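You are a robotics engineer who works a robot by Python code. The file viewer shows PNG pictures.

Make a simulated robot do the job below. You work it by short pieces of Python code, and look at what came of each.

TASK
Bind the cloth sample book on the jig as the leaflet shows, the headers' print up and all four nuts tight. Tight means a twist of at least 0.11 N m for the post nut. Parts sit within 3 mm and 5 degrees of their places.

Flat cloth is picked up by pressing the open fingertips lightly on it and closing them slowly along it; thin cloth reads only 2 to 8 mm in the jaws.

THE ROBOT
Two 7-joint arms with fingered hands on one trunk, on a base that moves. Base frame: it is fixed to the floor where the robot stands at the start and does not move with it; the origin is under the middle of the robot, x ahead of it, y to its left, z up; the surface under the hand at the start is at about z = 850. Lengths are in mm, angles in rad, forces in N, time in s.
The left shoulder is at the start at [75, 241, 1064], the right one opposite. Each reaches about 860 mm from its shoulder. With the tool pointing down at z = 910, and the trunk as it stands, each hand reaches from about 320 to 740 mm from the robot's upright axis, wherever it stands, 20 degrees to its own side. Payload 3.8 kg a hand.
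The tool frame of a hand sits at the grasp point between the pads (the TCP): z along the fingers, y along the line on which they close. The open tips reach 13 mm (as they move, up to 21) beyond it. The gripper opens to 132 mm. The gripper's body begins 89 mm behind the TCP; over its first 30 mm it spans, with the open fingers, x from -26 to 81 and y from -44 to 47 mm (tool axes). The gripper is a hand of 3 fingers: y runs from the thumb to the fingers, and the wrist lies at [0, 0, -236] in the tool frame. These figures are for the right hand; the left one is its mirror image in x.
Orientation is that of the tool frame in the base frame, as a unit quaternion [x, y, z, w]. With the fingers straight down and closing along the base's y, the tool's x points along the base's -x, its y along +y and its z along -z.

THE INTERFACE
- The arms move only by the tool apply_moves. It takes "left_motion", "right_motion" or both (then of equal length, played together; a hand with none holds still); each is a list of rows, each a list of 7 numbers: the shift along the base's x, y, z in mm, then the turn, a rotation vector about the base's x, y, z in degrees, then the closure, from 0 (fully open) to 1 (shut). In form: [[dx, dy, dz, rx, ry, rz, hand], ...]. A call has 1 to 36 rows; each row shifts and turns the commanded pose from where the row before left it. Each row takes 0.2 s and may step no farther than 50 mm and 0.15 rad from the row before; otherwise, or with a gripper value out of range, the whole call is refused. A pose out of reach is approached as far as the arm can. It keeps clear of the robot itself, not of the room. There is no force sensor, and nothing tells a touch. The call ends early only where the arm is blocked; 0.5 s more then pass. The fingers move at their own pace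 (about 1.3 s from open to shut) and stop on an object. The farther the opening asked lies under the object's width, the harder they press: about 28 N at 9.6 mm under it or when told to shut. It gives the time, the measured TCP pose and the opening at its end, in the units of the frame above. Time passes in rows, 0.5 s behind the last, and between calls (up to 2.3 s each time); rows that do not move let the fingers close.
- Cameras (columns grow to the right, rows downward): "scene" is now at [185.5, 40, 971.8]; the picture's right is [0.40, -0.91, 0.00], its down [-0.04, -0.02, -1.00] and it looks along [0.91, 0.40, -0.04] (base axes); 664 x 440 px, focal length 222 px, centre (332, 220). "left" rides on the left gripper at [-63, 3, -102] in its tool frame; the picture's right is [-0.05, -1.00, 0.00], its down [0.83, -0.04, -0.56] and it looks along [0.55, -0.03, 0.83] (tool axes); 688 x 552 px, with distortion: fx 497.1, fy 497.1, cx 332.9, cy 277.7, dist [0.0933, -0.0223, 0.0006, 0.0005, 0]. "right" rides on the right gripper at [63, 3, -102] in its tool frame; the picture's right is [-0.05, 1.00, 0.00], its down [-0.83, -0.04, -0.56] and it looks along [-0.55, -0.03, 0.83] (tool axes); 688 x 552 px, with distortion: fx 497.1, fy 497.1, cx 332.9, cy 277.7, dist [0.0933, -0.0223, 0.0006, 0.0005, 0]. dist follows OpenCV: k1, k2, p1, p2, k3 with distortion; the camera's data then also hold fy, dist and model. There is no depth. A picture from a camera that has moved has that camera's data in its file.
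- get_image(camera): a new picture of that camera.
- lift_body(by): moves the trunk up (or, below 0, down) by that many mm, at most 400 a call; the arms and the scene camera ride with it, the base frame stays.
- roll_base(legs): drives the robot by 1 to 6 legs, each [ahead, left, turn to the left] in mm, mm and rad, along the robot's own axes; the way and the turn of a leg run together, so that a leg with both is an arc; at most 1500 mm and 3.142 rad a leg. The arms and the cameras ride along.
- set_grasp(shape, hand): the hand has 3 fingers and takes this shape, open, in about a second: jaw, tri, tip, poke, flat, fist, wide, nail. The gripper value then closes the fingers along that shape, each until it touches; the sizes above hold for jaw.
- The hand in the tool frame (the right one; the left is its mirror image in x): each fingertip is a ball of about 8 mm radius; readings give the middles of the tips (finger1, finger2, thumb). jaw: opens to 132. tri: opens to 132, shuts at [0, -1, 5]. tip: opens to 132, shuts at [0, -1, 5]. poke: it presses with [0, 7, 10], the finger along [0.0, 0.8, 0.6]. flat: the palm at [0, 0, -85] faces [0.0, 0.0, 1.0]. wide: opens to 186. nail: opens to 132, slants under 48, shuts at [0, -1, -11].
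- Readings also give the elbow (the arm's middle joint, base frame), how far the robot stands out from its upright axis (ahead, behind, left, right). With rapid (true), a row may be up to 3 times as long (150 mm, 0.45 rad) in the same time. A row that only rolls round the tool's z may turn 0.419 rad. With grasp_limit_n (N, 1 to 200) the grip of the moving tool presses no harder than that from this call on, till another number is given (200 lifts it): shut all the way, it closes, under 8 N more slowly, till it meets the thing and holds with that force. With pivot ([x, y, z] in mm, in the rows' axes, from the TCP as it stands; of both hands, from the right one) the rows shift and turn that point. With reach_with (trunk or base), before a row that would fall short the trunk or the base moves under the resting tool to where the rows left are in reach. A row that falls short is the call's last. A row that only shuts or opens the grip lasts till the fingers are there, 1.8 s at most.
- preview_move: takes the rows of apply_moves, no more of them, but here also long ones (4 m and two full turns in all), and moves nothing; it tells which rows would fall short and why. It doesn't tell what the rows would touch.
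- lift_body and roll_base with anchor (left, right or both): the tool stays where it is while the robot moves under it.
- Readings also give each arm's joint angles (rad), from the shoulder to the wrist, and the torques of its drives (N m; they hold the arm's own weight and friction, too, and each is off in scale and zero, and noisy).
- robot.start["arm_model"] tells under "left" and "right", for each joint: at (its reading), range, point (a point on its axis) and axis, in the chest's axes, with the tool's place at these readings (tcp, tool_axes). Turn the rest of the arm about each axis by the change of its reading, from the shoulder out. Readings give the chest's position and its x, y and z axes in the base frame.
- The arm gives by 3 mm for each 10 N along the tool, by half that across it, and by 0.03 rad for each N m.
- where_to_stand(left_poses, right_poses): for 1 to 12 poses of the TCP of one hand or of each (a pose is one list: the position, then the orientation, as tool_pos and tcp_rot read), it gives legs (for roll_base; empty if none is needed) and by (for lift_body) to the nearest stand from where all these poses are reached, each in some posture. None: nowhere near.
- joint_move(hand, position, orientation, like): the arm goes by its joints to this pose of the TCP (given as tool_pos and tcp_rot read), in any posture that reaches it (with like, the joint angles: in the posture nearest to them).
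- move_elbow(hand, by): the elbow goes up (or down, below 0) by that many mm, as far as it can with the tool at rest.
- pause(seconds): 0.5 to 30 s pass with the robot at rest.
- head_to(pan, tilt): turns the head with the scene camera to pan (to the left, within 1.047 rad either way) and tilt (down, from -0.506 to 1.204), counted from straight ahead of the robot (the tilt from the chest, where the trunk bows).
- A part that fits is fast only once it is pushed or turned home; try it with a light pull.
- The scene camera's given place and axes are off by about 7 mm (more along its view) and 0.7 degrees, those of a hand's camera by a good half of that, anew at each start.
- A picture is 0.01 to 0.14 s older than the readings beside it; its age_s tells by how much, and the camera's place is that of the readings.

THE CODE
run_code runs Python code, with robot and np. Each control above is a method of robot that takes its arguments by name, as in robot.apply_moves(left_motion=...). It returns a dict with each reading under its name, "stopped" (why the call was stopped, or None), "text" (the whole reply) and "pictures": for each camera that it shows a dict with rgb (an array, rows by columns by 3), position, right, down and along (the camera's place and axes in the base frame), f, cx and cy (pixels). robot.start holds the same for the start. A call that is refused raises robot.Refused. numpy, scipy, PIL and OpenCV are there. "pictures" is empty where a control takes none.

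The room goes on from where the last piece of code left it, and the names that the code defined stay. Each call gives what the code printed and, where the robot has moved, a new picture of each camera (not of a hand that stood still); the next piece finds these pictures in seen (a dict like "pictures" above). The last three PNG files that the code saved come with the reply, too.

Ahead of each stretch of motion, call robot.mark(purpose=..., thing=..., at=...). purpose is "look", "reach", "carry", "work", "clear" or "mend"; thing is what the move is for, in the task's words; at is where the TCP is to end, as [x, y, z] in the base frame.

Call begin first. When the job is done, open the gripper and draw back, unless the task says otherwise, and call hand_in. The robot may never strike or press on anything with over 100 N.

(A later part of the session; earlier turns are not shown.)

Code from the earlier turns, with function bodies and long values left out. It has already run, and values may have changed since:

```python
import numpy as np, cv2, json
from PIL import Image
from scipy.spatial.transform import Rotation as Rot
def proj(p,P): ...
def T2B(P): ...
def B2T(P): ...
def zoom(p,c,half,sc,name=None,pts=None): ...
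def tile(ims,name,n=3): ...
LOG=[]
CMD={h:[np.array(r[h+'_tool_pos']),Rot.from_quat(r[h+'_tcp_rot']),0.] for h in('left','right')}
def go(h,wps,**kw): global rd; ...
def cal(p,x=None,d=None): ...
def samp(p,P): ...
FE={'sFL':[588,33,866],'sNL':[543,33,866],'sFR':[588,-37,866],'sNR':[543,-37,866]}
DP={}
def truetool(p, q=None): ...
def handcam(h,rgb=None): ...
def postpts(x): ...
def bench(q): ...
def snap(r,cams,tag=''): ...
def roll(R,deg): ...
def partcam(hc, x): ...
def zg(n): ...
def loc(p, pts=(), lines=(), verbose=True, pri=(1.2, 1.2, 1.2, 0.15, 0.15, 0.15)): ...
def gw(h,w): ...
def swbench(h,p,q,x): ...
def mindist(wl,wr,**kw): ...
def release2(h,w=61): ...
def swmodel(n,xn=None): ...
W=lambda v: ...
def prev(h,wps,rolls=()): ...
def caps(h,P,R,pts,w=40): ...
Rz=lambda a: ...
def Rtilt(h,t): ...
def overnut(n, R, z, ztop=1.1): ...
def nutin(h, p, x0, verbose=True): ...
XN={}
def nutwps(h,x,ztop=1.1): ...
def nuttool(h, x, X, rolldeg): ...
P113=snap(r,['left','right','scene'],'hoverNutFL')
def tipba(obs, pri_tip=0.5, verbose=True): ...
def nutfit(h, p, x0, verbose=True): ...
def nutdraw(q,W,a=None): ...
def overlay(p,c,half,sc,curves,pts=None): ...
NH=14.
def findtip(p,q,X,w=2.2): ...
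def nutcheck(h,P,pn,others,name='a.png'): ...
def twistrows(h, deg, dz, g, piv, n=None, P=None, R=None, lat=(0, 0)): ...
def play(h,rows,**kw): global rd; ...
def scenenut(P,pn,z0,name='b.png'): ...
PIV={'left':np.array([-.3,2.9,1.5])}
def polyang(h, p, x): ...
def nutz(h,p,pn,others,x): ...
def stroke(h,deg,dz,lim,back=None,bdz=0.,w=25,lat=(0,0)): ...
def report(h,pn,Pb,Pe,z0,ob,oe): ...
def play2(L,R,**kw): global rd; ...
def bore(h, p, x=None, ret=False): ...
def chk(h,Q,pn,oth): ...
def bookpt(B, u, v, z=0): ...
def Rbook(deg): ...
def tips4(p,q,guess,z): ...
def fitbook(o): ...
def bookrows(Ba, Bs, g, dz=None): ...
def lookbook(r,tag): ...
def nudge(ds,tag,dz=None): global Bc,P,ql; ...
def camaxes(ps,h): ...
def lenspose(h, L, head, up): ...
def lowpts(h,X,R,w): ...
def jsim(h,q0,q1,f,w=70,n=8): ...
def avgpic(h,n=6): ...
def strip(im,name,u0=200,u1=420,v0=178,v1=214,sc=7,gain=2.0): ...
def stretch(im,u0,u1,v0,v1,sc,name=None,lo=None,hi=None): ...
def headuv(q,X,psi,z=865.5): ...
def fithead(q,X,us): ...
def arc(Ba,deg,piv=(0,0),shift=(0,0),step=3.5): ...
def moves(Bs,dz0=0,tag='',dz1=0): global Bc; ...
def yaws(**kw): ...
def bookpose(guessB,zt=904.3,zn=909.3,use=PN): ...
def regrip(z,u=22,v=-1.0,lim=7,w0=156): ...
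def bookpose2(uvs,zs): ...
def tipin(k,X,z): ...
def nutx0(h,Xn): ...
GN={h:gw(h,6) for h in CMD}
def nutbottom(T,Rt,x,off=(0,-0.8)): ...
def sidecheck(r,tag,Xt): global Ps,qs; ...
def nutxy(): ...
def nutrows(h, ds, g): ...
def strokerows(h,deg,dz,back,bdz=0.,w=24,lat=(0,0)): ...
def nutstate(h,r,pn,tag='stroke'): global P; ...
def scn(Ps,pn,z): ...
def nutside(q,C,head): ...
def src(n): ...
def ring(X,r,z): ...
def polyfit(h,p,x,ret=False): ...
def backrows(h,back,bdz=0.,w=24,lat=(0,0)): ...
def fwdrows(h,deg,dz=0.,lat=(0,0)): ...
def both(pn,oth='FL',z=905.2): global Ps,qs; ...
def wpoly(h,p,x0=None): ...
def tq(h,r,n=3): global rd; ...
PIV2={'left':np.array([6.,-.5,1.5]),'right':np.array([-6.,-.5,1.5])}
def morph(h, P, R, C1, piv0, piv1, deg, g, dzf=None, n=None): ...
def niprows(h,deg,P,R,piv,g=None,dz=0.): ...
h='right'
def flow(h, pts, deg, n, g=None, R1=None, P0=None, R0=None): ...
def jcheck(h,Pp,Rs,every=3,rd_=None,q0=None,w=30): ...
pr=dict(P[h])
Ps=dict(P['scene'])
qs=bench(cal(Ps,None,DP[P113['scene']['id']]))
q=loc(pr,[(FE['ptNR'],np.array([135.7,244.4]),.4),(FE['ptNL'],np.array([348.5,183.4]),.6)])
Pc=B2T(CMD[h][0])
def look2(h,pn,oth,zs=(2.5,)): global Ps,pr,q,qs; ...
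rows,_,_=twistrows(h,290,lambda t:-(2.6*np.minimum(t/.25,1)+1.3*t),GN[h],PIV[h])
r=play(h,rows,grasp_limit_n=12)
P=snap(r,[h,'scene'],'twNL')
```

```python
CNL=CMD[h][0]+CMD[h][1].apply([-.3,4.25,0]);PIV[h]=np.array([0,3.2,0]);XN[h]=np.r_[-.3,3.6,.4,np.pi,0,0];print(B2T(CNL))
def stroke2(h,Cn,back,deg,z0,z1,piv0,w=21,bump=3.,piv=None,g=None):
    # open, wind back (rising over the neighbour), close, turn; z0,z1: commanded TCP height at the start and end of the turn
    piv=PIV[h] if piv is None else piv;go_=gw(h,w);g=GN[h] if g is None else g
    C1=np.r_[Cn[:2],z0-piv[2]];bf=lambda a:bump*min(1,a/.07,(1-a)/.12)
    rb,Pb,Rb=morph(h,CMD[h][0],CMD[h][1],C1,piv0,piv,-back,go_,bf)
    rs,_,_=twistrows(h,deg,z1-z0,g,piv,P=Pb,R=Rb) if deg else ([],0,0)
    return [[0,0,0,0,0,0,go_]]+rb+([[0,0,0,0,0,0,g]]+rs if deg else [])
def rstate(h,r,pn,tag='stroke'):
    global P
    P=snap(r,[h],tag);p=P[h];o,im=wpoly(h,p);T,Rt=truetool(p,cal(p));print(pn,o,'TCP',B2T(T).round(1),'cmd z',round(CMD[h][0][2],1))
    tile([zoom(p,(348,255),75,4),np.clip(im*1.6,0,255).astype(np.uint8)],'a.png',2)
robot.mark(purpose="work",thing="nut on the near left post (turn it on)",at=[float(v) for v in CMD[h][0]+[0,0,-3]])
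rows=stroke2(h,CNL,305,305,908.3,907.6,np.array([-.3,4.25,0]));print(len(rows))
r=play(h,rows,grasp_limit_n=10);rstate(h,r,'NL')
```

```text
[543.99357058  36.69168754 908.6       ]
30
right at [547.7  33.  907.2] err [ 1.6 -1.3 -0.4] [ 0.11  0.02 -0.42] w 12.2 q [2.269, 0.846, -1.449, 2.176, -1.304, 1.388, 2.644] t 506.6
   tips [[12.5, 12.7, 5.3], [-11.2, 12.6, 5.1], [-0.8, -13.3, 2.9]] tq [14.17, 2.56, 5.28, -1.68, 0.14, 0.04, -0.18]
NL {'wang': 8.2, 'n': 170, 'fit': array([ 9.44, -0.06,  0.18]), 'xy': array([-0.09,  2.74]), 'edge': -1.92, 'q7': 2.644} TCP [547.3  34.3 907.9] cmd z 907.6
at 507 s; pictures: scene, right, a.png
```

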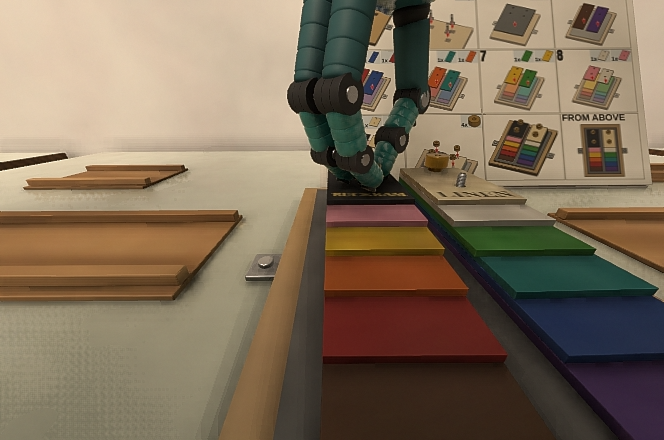

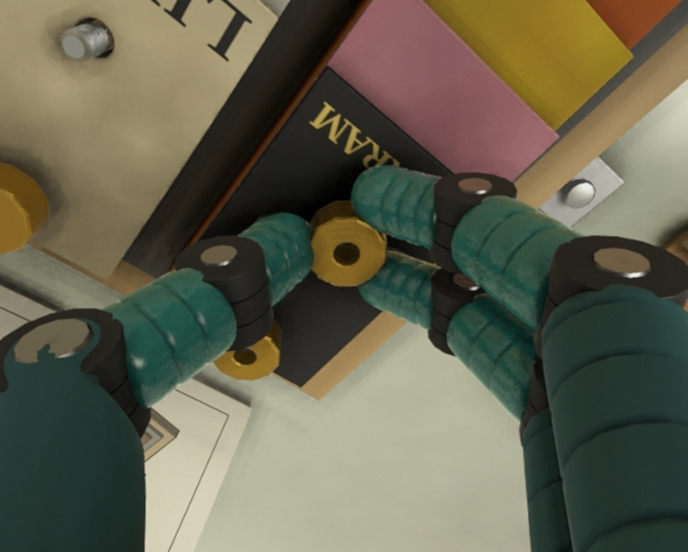

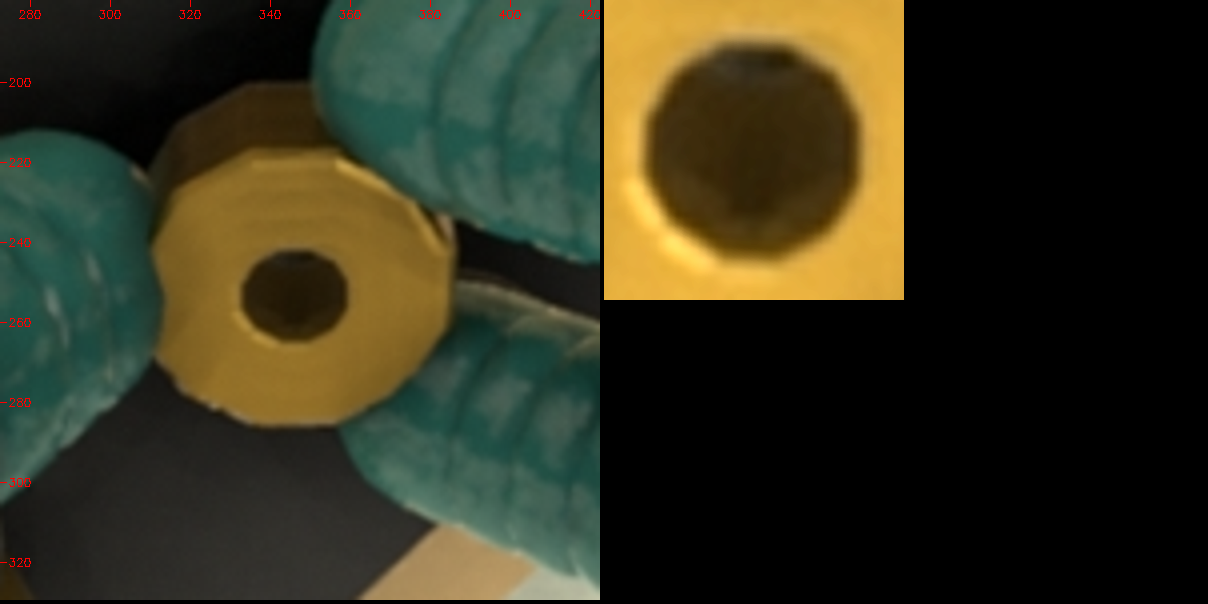

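```python
rows=stroke2(h,CNL,305,305,907.2,906.5,PIV[h])
r=play(h,rows,grasp_limit_n=10);rstate(h,r,'NL')
```

```text
right at [547.   32.3 906. ] err [ 0.9 -2.  -0.5] [ 0.02 -0.11 -0.26] w 7.5 q [2.276, 0.852, -1.429, 2.182, -1.3, 1.405, 2.649] t 513.9
   tips [[12.0, 10.0, 5.0], [-12.2, 11.6, 4.5], [-0.3, -10.8, 3.6]] tq [14.08, 3.32, 5.49, -1.97, -0.02, -0.02, -0.29]
NL {'wang': 5.9, 'n': 137, 'fit': array([9.51, 0.08, 0.28]), 'xy': array([-0.82,  3.4 ]), 'edge': -1.74, 'q7': 2.649} TCP [547.   33.1 906.6] cmd z 906.5
at 514 s; pictures: scene, right, a.png
```

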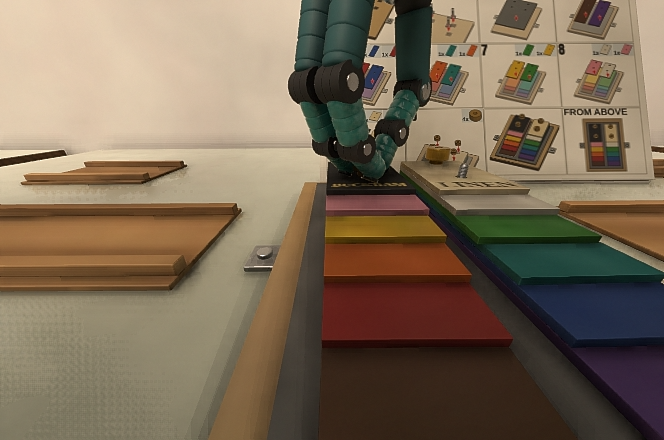

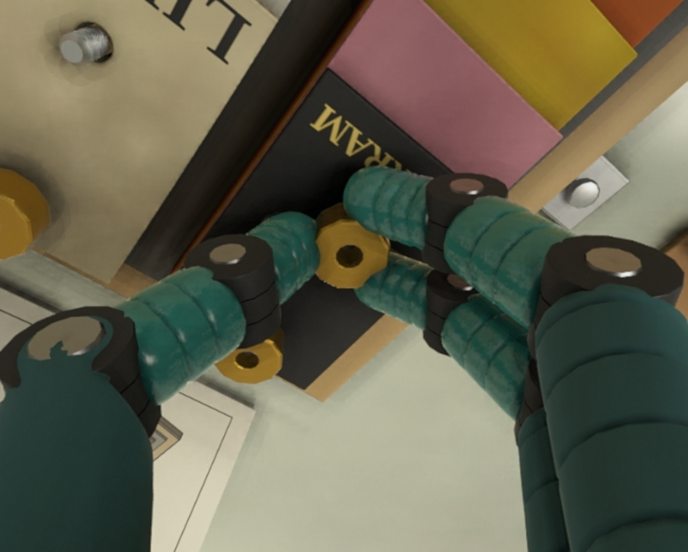

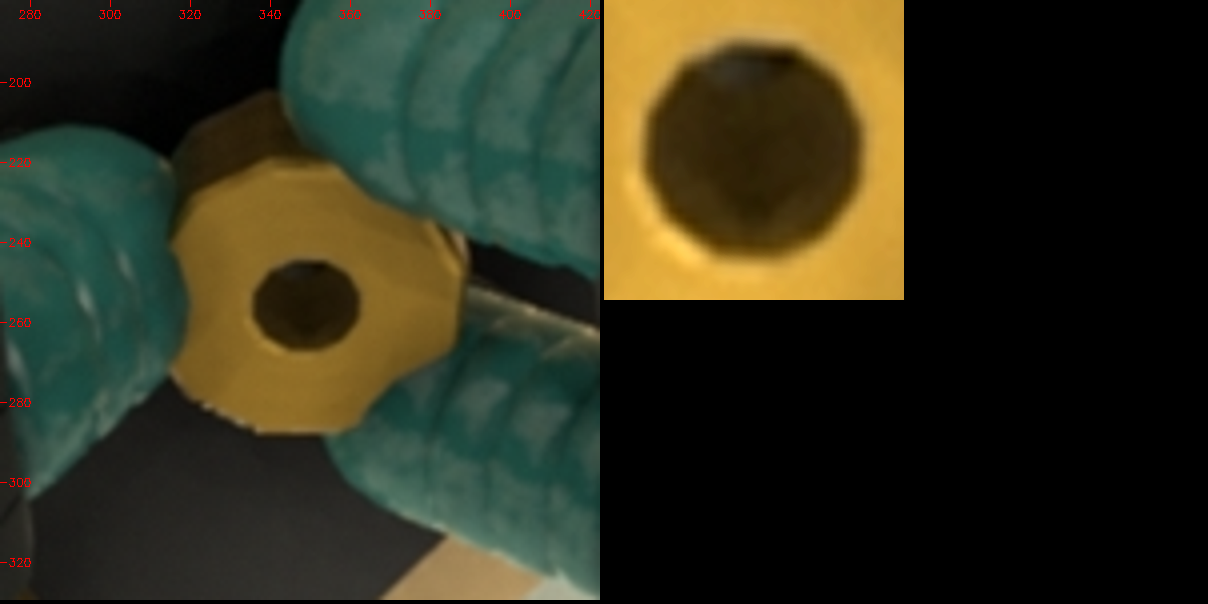

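```python
def borehi(h,n=8):
    p=dict(P[h]);A=avgpic(h,n);p['rgb']=np.clip(A,0,255).astype(np.uint8);x=nutfit(h,p,nutin(h,p,XN[h],False),False)
    p2=dict(p);p2['rgb']=np.clip(A*4,0,255).astype(np.uint8);o,im=bore(h,p2,x);return o,im,x
o,im,x=borehi(h);print(o,x[:3].round(2))
prev=[v for v in LOG if v.get('cam')=='right' and v.get('tag')=='stroke'][-2];p2=dict(prev);p2['rgb']=np.clip(prev['rgb']*4.,0,255).astype(np.uint8)
both('NL','FL',906.7);tile([bore(h,p2,nutfit(h,prev,XN[h],False))[1],im],'a.png',2)
```

```text
(np.float64(-1.77), np.float64(2.88), np.float64(4.65)) [-0.82  3.4   0.4 ]
at 514 s; pictures: b.png, a.png
```

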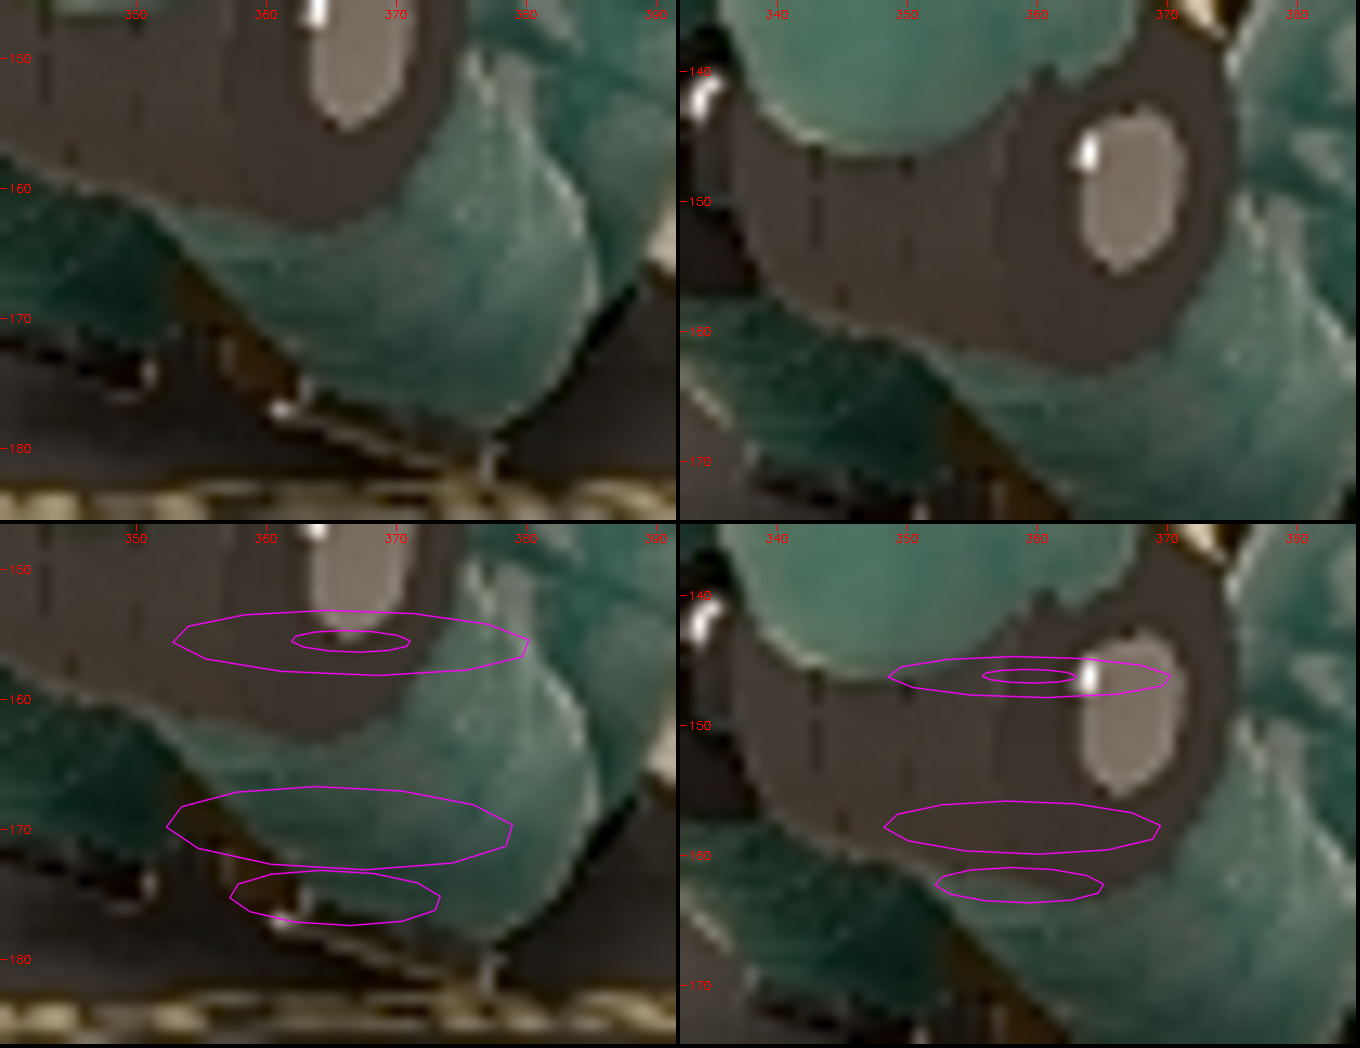

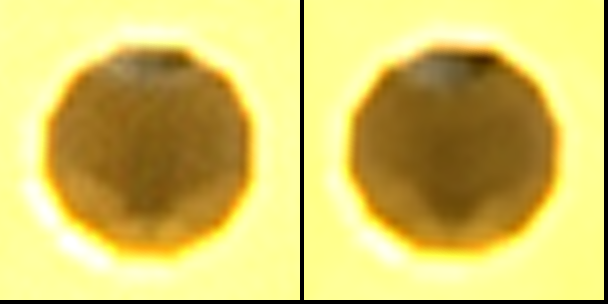

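```python
rows=stroke2(h,CNL,305,305,906.5,906.0,PIV[h])
r=play(h,rows,grasp_limit_n=10);rstate(h,r,'NL');o,im,x=borehi(h);print(o);Image.fromarray(im).save('b.png')
```

```text
right at [546.8  33.4 905.8] err [ 0.7 -0.9 -0.2] [-0.13  0.1  -0.36] w 7.0 q [2.218, 0.836, -1.396, 2.176, -1.332, 1.436, 2.662] t 521.7
   tips [[11.9, 10.4, 3.3], [-12.1, 8.8, 3.7], [0.2, -10.0, 3.5]] tq [14.21, 2.04, 5.28, -1.25, 0.33, -0.28, -0.28]
NL {'wang': 0.3, 'n': 96, 'fit': array([ 9.47, -0.24,  0.02]), 'xy': array([0.12, 3.65]), 'edge': -1.29, 'q7': 2.662} TCP [547.5  34.1 906. ] cmd z 906.0
(np.float64(-1.26), np.float64(3.0), np.float64(4.26))
at 522 s; pictures: scene, a.png, b.png
```

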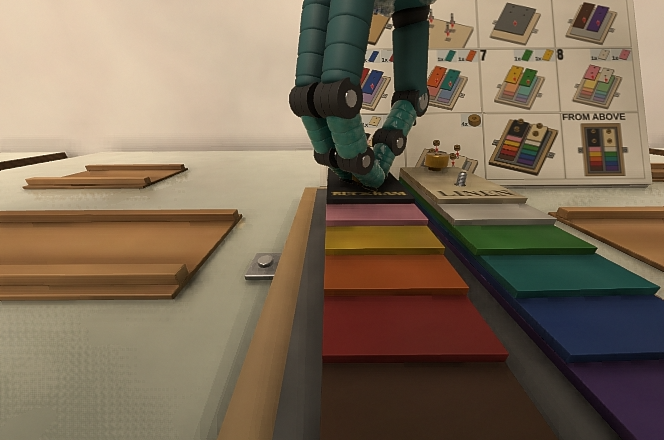

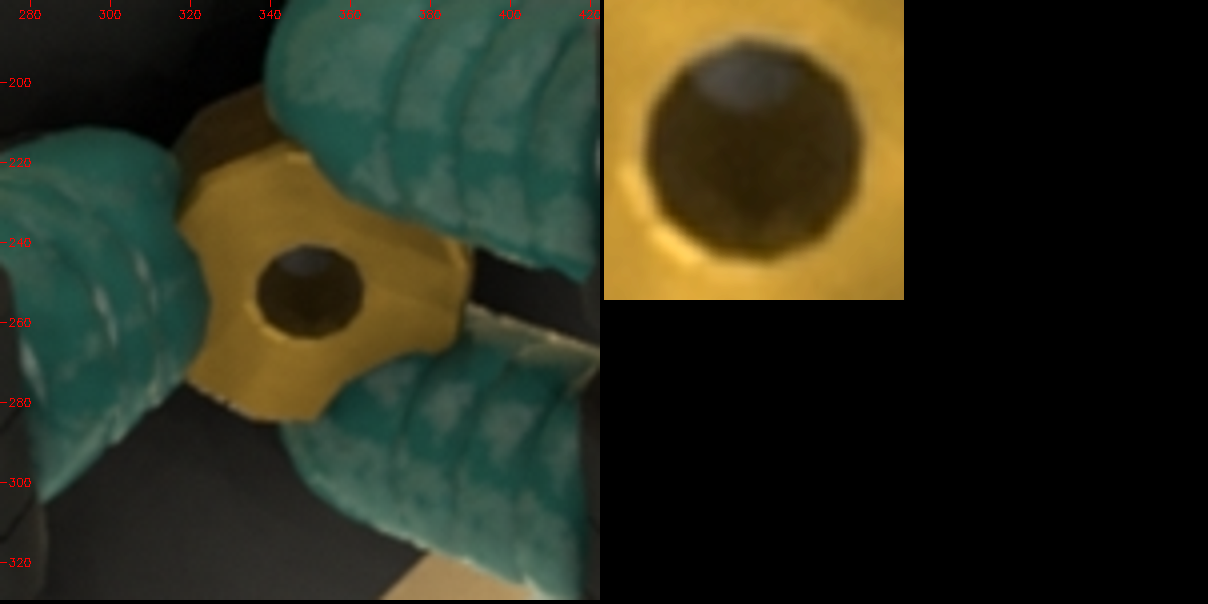

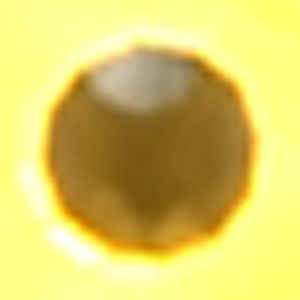

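```python
rows=stroke2(h,CNL,285,285,906.1,905.9,PIV[h])
r=play(h,rows,grasp_limit_n=10);rstate(h,r,'NL');o,im,x=borehi(h);print(o);Image.fromarray(im).save('b.png')
def nclear(P_,R_,w,X,top=905.4):
    o=[]
    for a,b in(([12,w/2+8,5],[12,w/2+25,-12]),([-12,w/2+8,5],[-12,w/2+25,-12]),([0,-w/2-9,4],[0,-w/2-26,-13])):
        s=np.linspace(0,1,12)[:,None];Q=B2T(P_+R_.apply(np.array(a)*(1-s)+np.array(b)*s));dr=np.hypot(Q[:,0]-X[0],Q[:,1]-X[1])-10;dz=Q[:,2]-top
        o.append((np.hypot(np.maximum(dr,0),np.maximum(dz,0))-8).min())
    return np.round(o,1)
for back in(0,30,60,90,120,150,180):
    R_=roll(CMD[h][1],-back);P_=np.r_[CNL[:2],906]+T2B([1.3,-1,0])-R_.apply([6,0,0]);print(back,nclear(P_,R_,23,FE['ptFL']))
```

```text
right at [546.8  33.5 905.9] err [ 0.7 -0.8  0. ] [ 0.11  0.02 -0.1 ] w 10.9 q [2.215, 0.84, -1.379, 2.178, -1.33, 1.445, 2.658] t 529.5
   tips [[12.1, 12.7, 5.6], [-11.8, 13.1, 4.0], [0.2, -12.2, 3.9]] tq [14.31, 3.69, 5.35, -1.28, -0.01, -0.02, -0.21]
NL {'wang': 20.2, 'n': 176, 'fit': array([ 9.27, -0.13,  0.07]), 'xy': array([0.14, 2.69]), 'edge': -0.87, 'q7': 2.658} TCP [547.2  34.3 906. ] cmd z 905.9
(np.float64(-0.87), np.float64(2.94), np.float64(3.81))
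0 [45.8 34.1 10.5]
30 [47.9 44.7  0.3]
60 [46.2 51.5  4.5]
90 [40.8 54.  18.9]
120 [32.3 51.9 31.5]
150 [22.  45.5 40.5]
180 [10.6 34.3 46.6]
at 530 s; pictures: scene, right, a.png, b.png
```

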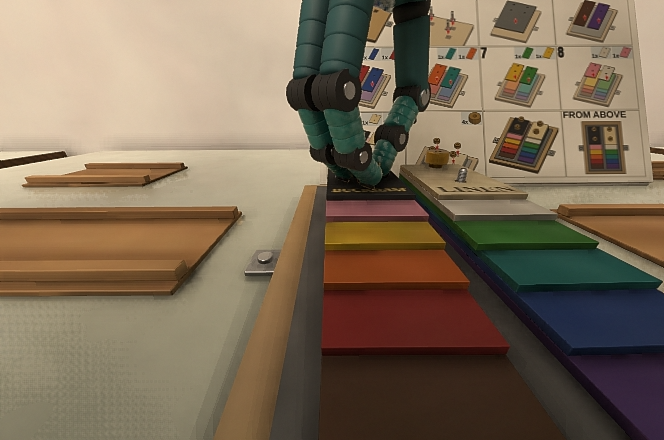

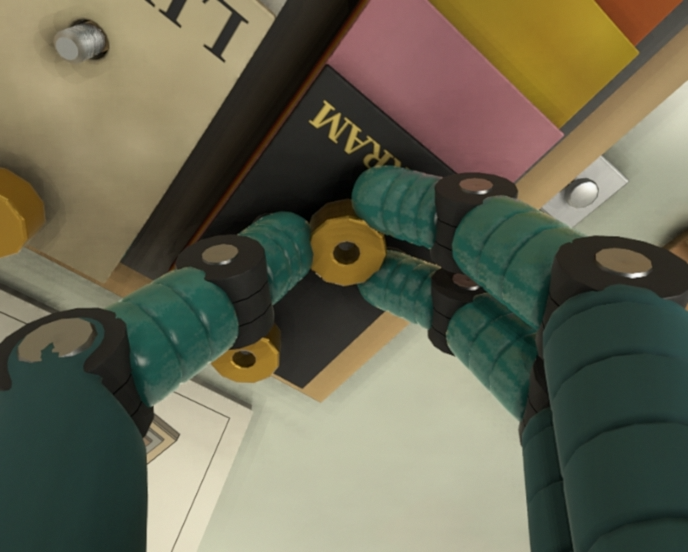

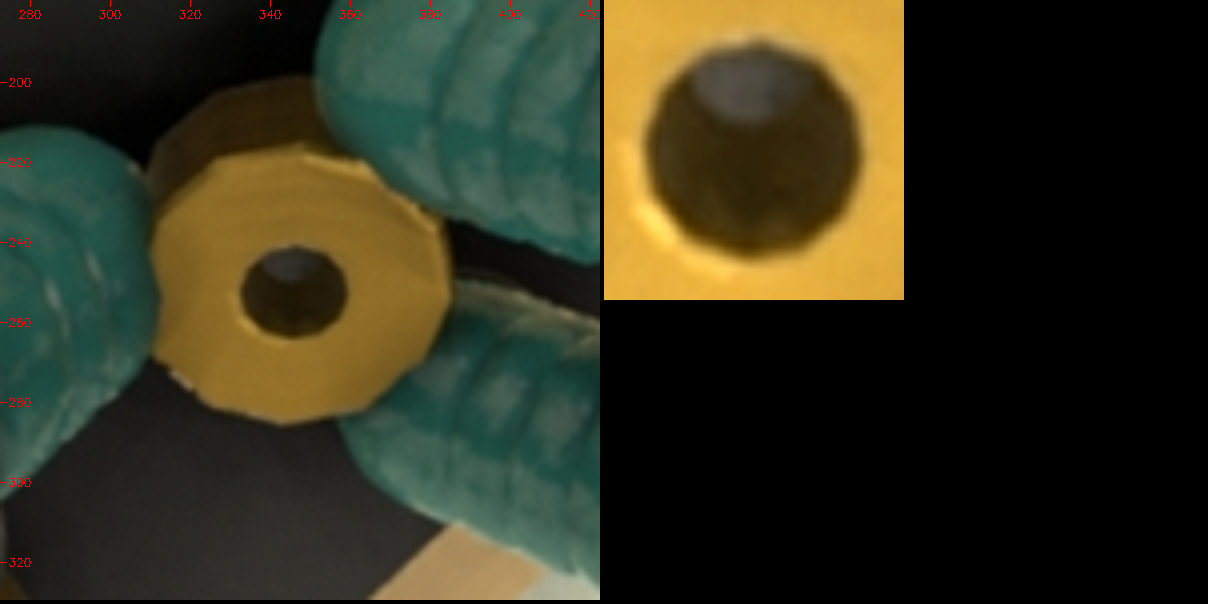

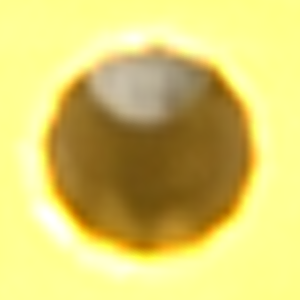

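```python
PIV2[h]=np.array([6.,0,0]);CNL=CMD[h][0]+CMD[h][1].apply([.1,2.9,0])
rows=stroke2(h,CNL,165,0,905.9,905.9,np.array([.1,2.9,0]),w=22,piv=PIV2[h])
Pe=CMD[h][0]+np.array(rows)[:,:3].sum(0);Re=roll(CMD[h][1],-165);Z=[0,0,0,0,0,0,GN[h]]
robot.mark(purpose="work",thing="nut on the near left post (nip tight and measure the twist)",at=[float(v) for v in Pe])
r=play(h,rows+[Z,Z,Z]+niprows(h,45,Pe,Re,np.array([6,.5,0])),grasp_limit_n=15)
def nstate(h,r):
    global P
    P=snap(r,[h],'nip');print(wpoly(h,P[h],np.r_[6,.5,.5,np.pi,0,0])[0]);zoom(P[h],(338,235),80,4,'a.png')
nstate(h,r)
T7=np.array(sorted(set((v['rd']['clock'],v['rd']['right_joint torques'][6]) for v in LOG if 'rd' in v and 'right_joint torques' in v['rd'])));print('right q7 baseline',T7[-60:-1,1].mean(),T7[-60:-1,1].std())
```

```text
right at [538.7  37.7 907.5] err [-0.2 -0.7  1.6] [ 0.02 -0.26 -0.28] w 8.0 q [2.073, 0.782, -1.223, 2.192, -1.393, 1.585, 0.634] t 534.4
   tips [[11.7, 12.2, 4.5], [-11.7, 5.8, 3.0], [0.6, -10.5, 3.4]] tq [14.0, 3.85, 4.79, -0.56, -0.06, 0.66, -0.17]
{'wang': 25.2, 'n': 45, 'fit': array([ 9.08, -0.09,  0.43]), 'xy': array([ 8.5 , -0.36]), 'edge': -0.48, 'q7': 0.634}
right q7 baseline -0.2588135593220339 0.04654448376217271
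at 535 s; pictures: scene, right, a.png
```

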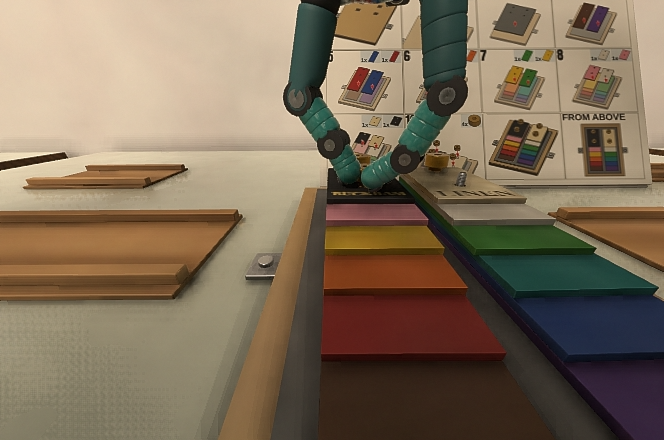

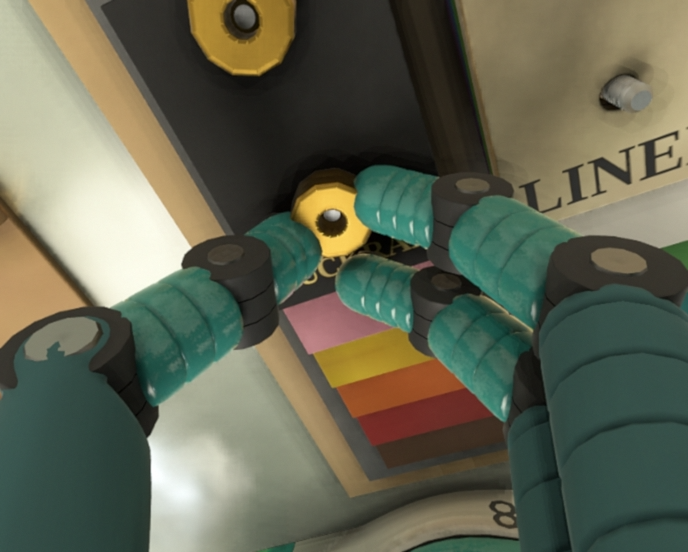

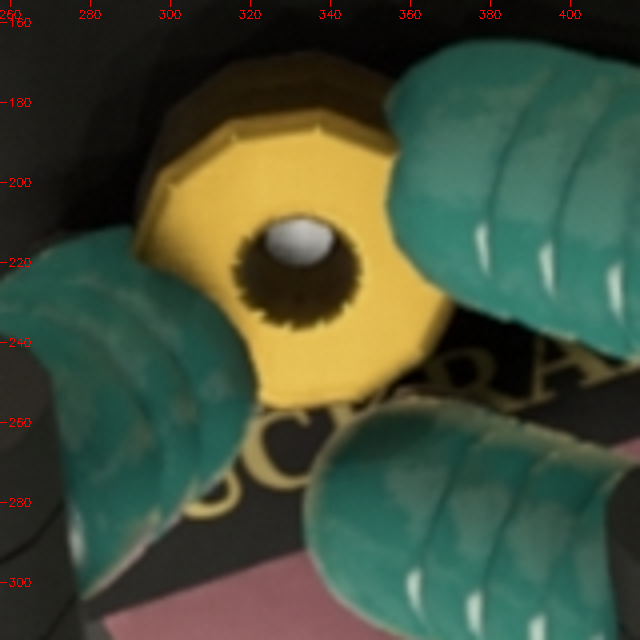

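```python
def nip(h,deg,pv,sh=(0,0,0),lim=15,g=None,dwell=0):
    g=GN[h] if g is None else g;n=int(np.ceil(deg/23.6));C1=CMD[h][0]+CMD[h][1].apply(np.array(pv)+np.array(sh));C0=CMD[h][0]+CMD[h][1].apply(pv);t=np.linspace(0,1,n+1)
    Rs=[Rot.from_rotvec([0,0,-np.radians(deg)*a])*CMD[h][1] for a in t];Ps=[C0+(C1-C0)*a-Q.apply(pv) for Q,a in zip(Rs,t)]
    rows=[[0,0,0,0,0,0,g]]*dwell+[list(map(float,np.r_[Ps[i+1]-Ps[i],0,0,-deg/n,g])) for i in range(n)]
    r=play(h,rows,grasp_limit_n=lim);nstate(h,r);return r
r=nip(h,20,np.array([7.5,0,0]),(.8,0,.4))
```

```text
right at [542.1  40.3 908. ] err [ 1.3 -0.1  2.5] [-0.02 -0.26 -0.04] w 8.1 q [2.11, 0.785, -1.26, 2.18, -1.377, 1.553, 0.967] t 539.0
   tips [[12.2, 13.2, 4.7], [-12.1, 6.2, 2.5], [-0.3, -11.9, 3.9]] tq [13.62, 4.08, 4.9, -1.35, -0.21, 0.44, -0.26]
{'wang': 28.6, 'n': 60, 'fit': array([ 8.8 , -0.36, -0.11]), 'xy': array([8.16, 0.36]), 'edge': -0.42, 'q7': 0.967}
at 539 s; pictures: scene, right, a.png
```

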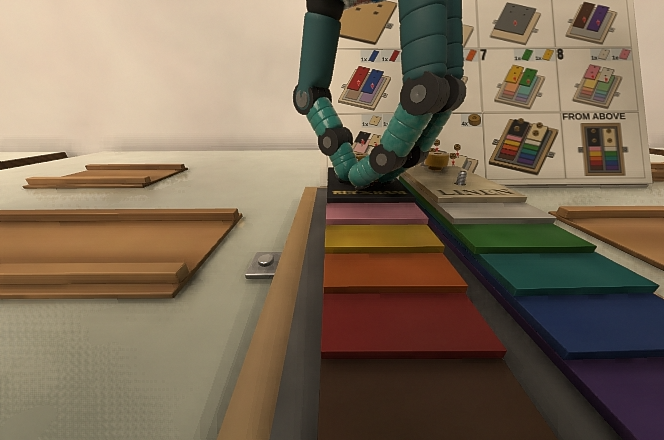

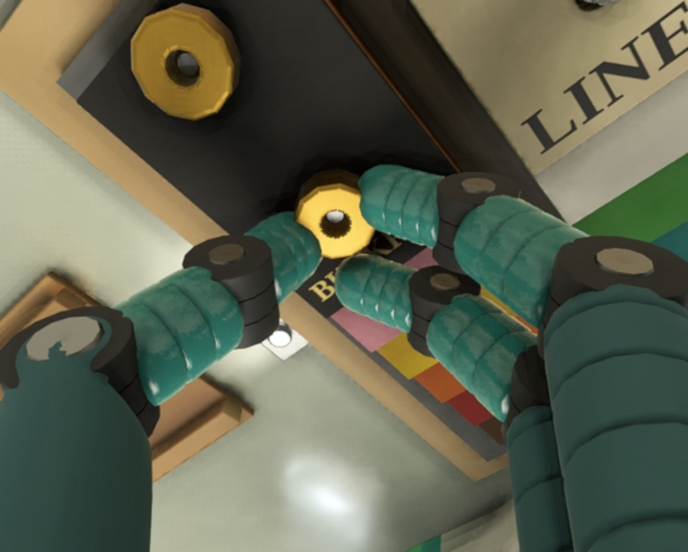

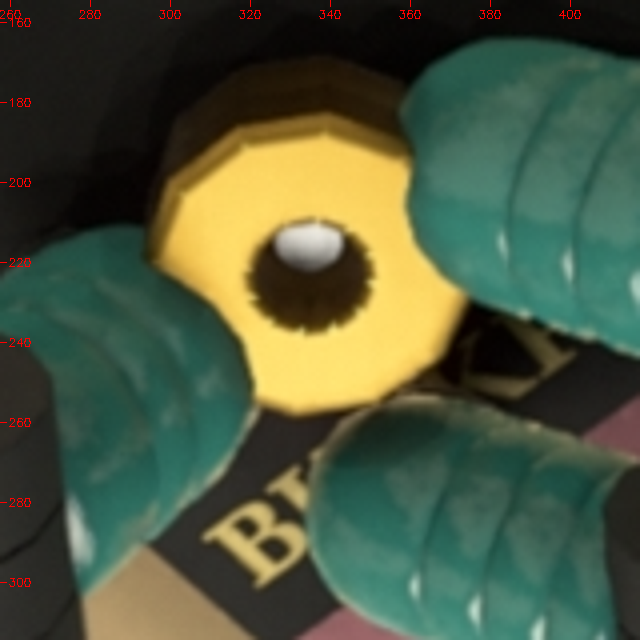

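```python
r=nip(h,45,np.array([7.,0.3,0]),(0.3,0,.3),g=gw(h,3),dwell=1)
def corners(h,p,x0):
    # twelve-fold phase from the gradient directions along the nut's outline (tool frame and bench frame)
    x=nutfit(h,p,nutin(h,p,x0,False),False);pc=partcam(handcam(h,p['rgb']),np.r_[x[:3],np.pi,0,0]);s=np.arange(-11,11.01,.08);A,B=np.meshgrid(s,s,indexing='ij')
    c,ok=samp(pc,np.stack([A,B,0*A],-1));G=c[...,0].astype(float);gx=gaussian_filter(G,3,order=(1,0));gy=gaussian_filter(G,3,order=(0,1));rr=np.hypot(A,B);th=np.arctan2(gy,gx);m=np.hypot(gx,gy)
    rad=abs(np.cos(th-np.arctan2(B,A)))>.93;k=(rr>8.7)&(rr<10.2)&rad;zc=(np.minimum(m,np.percentile(m[k],70))[k]*np.exp(12j*th[k])).sum();a=np.degrees(np.angle(zc))/12%30
    W=postpts(np.r_[x[:3],np.pi,0,0]);d=B2T(Rot.from_quat(p['rd'][h+'_tcp_rot']).apply(W(np.array([np.cos(np.radians(a)),np.sin(np.radians(a)),0]))-W(np.zeros(3))))
    return round(a,1),round(float(np.degrees(np.arctan2(d[1],d[0]))%30),1),round(abs(zc)/np.minimum(m,np.percentile(m[k],70))[k].sum(),2)
from scipy.ndimage import gaussian_filter
for v in [v for v in LOG if v.get('cam')=='right' and v.get('tag') in('stroke','nip')][-5:]: print(v['rd']['clock'],corners(h,v,np.r_[7 if v['tag']=='nip' else 0,.5 if v['tag']=='nip' else 3,.5,np.pi,0,0]))
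```

```text
right at [547.8  43.6 907.6] err [1.9 1.1 2.4] [-0.12 -0.23 -0.04] w 5.8 q [2.15, 0.792, -1.309, 2.159, -1.363, 1.511, 1.724] t 540.0
   tips [[12.6, 14.9, 5.8], [-12.2, 2.1, 1.1], [0.1, -9.6, 4.0]] tq [12.95, 4.06, 4.45, -0.5, 0.54, 0.68, -0.1]
{'wang': 15.6, 'n': 79, 'fit': array([ 8.95, -0.18, -0.26]), 'xy': array([8.02, 1.42]), 'edge': -1.26, 'q7': 1.724}
521.7 (np.float64(20.4), 1.2, np.float64(0.07))
529.5 (np.float64(10.7), 21.7, np.float64(0.32))
534.4 (np.float64(5.6), 16.4, np.float64(0.43))
539.0 (np.float64(7.2), 28.3, np.float64(0.48))
540.0 (np.float64(9.1), 15.2, np.float64(0.39))
at 540 s; pictures: scene, right, a.png
```

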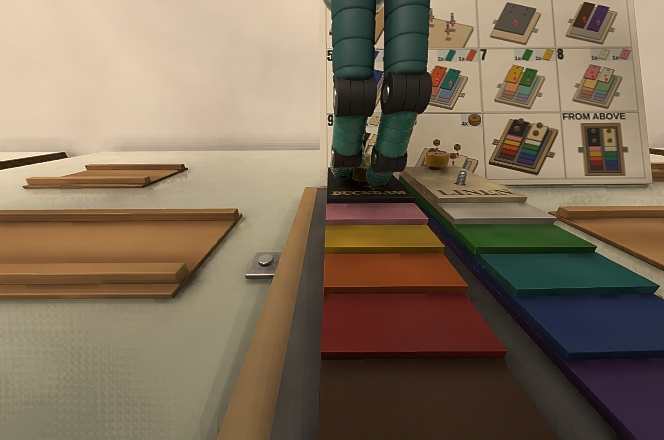

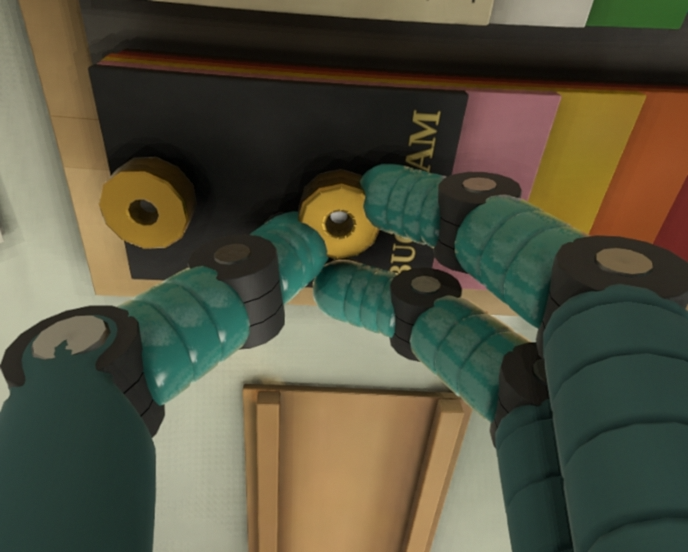

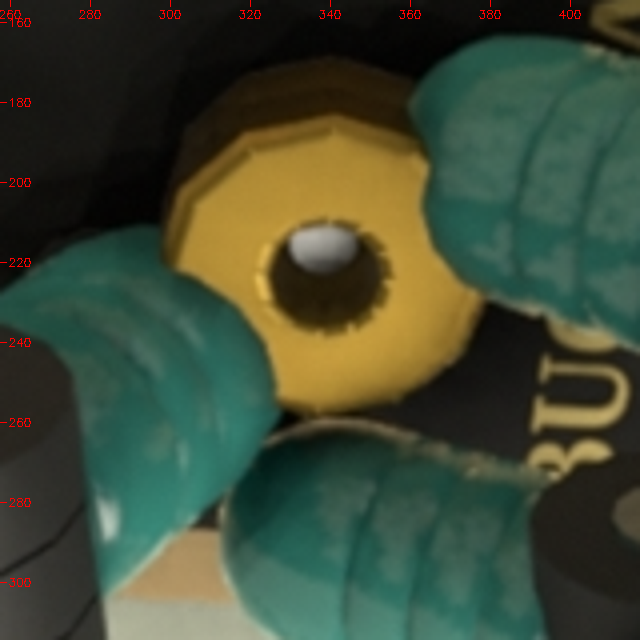

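```python
r=nip(h,15,np.array([7.,1.,0]),(0.3,0,0),g=gw(h,3),lim=17)
print(corners(h,P[h],np.r_[7.5,1,.5,np.pi,0,0]))
```

```text
right at [548.1  42.5 907.5] err [0.3 0.6 2.3] [-0.   -0.   -0.15] w 6.8 q [2.164, 0.801, -1.325, 2.155, -1.354, 1.497, 1.976] t 540.8
   tips [[12.6, 14.9, 5.8], [-12.1, 5.1, 1.7], [0.0, -10.9, 4.6]] tq [13.96, 3.77, 4.46, -1.0, 0.28, 0.75, -0.22]
{'wang': 29.1, 'n': 86, 'fit': array([ 9.24, -0.28, -0.05]), 'xy': array([7.83, 1.06]), 'edge': -0.42, 'q7': 1.976}
(np.float64(7.6), 28.6, np.float64(0.36))
at 541 s; pictures: scene, right, a.png
```

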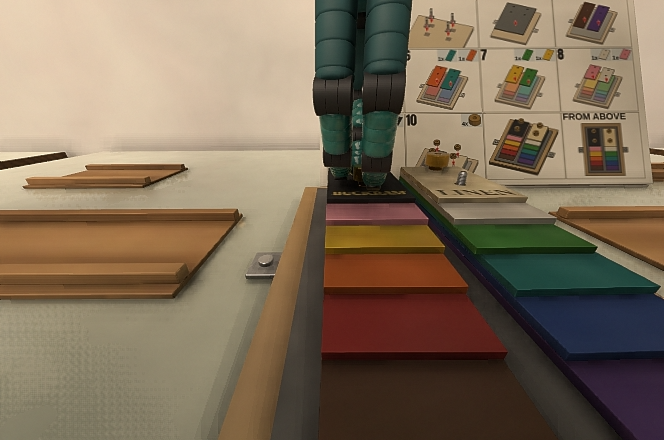

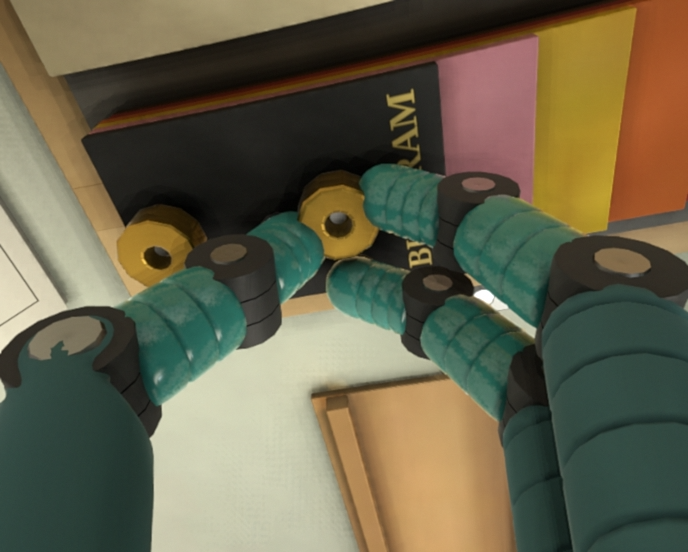

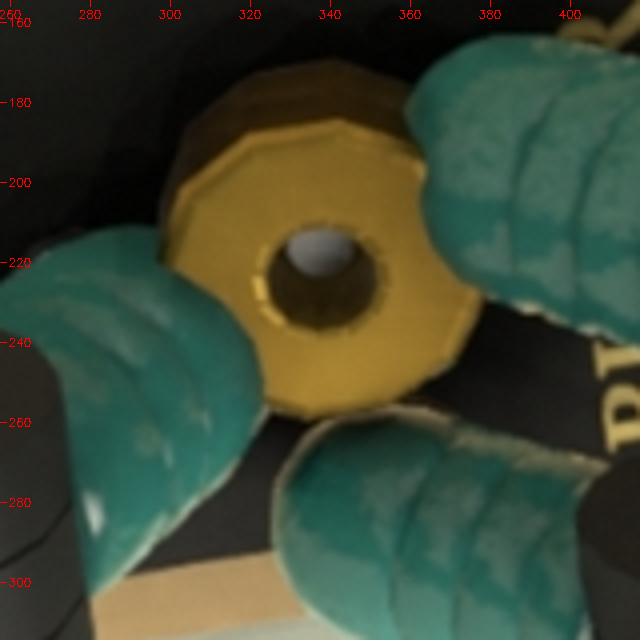

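```python
r=nip(h,38,np.array([7.,1.,0]),(0.3,0,0),g=gw(h,3),lim=17)
print(corners(h,P[h],np.r_[7.5,1,.5,np.pi,0,0]))
```

```text
right at [552.   37.5 906.7] err [ 0.6 -1.5  1.5] [-0.02  0.11 -0.2 ] w 6.3 q [2.227, 0.829, -1.381, 2.154, -1.321, 1.452, 2.613] t 541.8
   tips [[11.5, 13.1, 4.9], [-12.7, 3.8, 1.4], [0.0, -10.4, 3.0]] tq [14.37, 3.73, 5.17, -1.27, -0.18, 0.23, -0.26]
{'wang': 27.7, 'n': 105, 'fit': array([ 9.3 , -0.07, -0.14]), 'xy': array([6.98, 1.97]), 'edge': -0.39, 'q7': 2.613}
(np.float64(13.0), 25.9, np.float64(0.42))
at 542 s; pictures: scene, right, a.png
```

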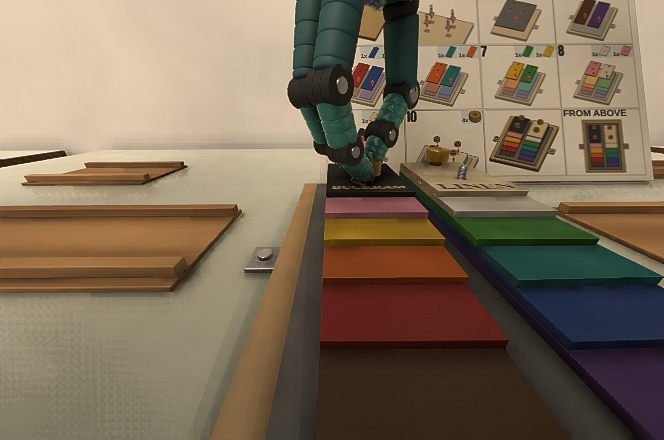

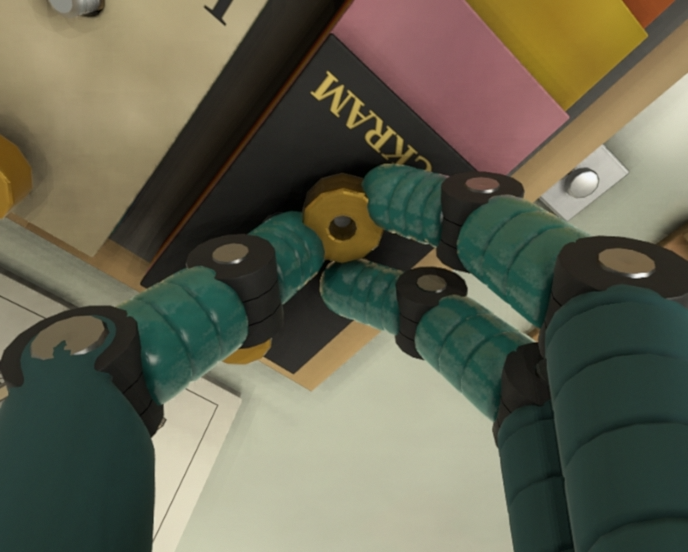

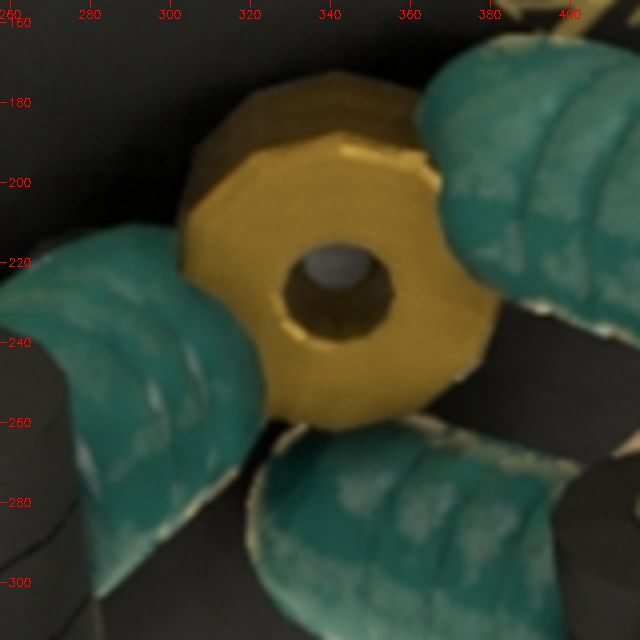

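```python
CNL=CMD[h][0]+CMD[h][1].apply([6.6,1.6,0])+T2B([0,-.6,0]);print(B2T(CNL))
rows=stroke2(h,CNL,165,0,905.5,905.5,np.array([6.6,1.6,0]),w=22,piv=np.array([5.3,.5,0]))
Pe=CMD[h][0]+np.array(rows)[:,:3].sum(0);Re=roll(CMD[h][1],-165);g3=gw(h,3);Z=[0,0,0,0,0,0,g3]
r=play(h,rows+[Z,Z]+niprows(h,60,Pe,Re,np.array([6,.8,0]),g3),grasp_limit_n=17);nstate(h,r);print(corners(h,P[h],np.r_[7,1,.5,np.pi,0,0]))
```

```text
[545.50178453  35.01466793 905.2       ]
right at [542.6  40.1 905.7] err [1.  1.2 0.2] [-0.   -0.    0.33] w 8.4 q [2.103, 0.791, -1.244, 2.176, -1.375, 1.566, 0.831] t 546.2
   tips [[11.5, 13.1, 4.9], [-12.6, -1.7, -0.2], [0.5, -11.2, 2.2]] tq [13.95, 4.38, 5.28, -1.23, -0.3, 0.81, -0.11]
{'wang': 3.9, 'n': 69, 'fit': array([ 8.57,  0.01, -0.06]), 'xy': array([6.02, 1.14]), 'edge': -0.39, 'q7': 0.831}
(np.float64(4.2), 2.7, np.float64(0.41))
at 546 s; pictures: scene, right, a.png
```

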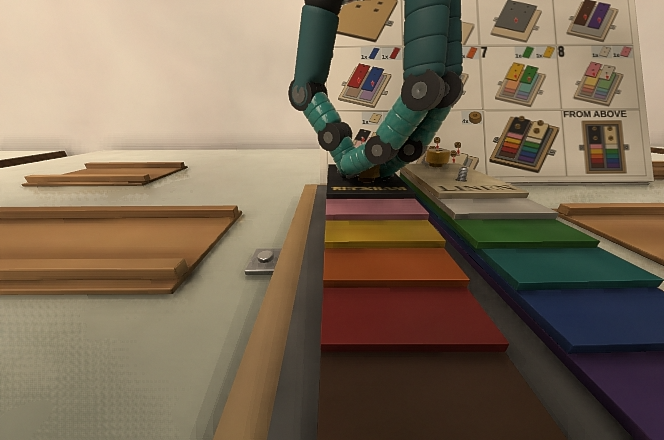

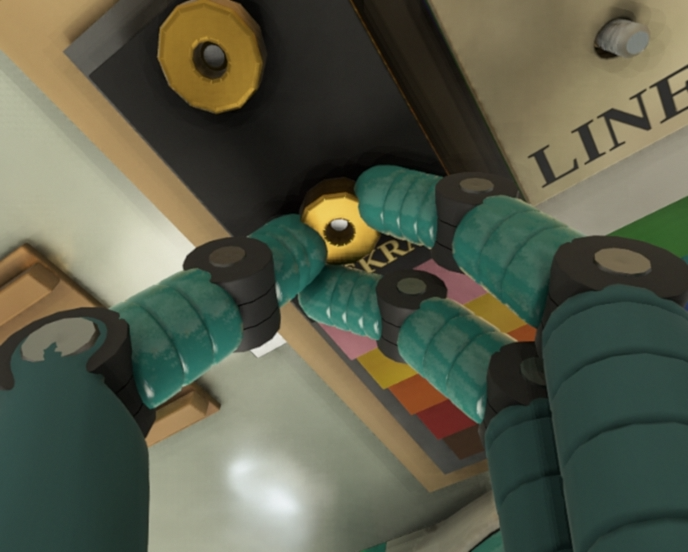

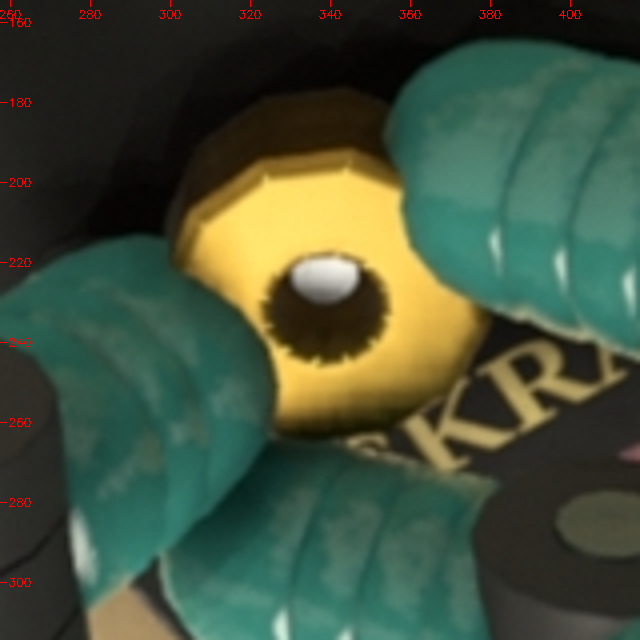

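```python
r=nip(h,20,np.array([6.,1.,0]),(0,0,0),g=g3,lim=17)
print(corners(h,P[h],np.r_[6,1,.5,np.pi,0,0]))
```

```text
right at [544.9  39.5 905.5] err [ 1.7 -0.7  0. ] [ 0.18 -0.14 -0.02] w 8.1 q [2.119, 0.792, -1.262, 2.171, -1.372, 1.552, 1.175] t 547.0
   tips [[11.5, 13.1, 4.9], [-12.1, -1.3, 0.3], [0.3, -10.7, 3.5]] tq [14.27, 2.96, 4.75, -0.93, 0.02, 0.19, -0.19]
{'wang': 20.5, 'n': 44, 'fit': array([ 8.92, -0.36, -0.37]), 'xy': array([4.89, 1.69]), 'edge': -0.72, 'q7': 1.175}
(np.float64(20.1), 28.2, np.float64(0.36))
at 547 s; pictures: scene, right, a.png
```

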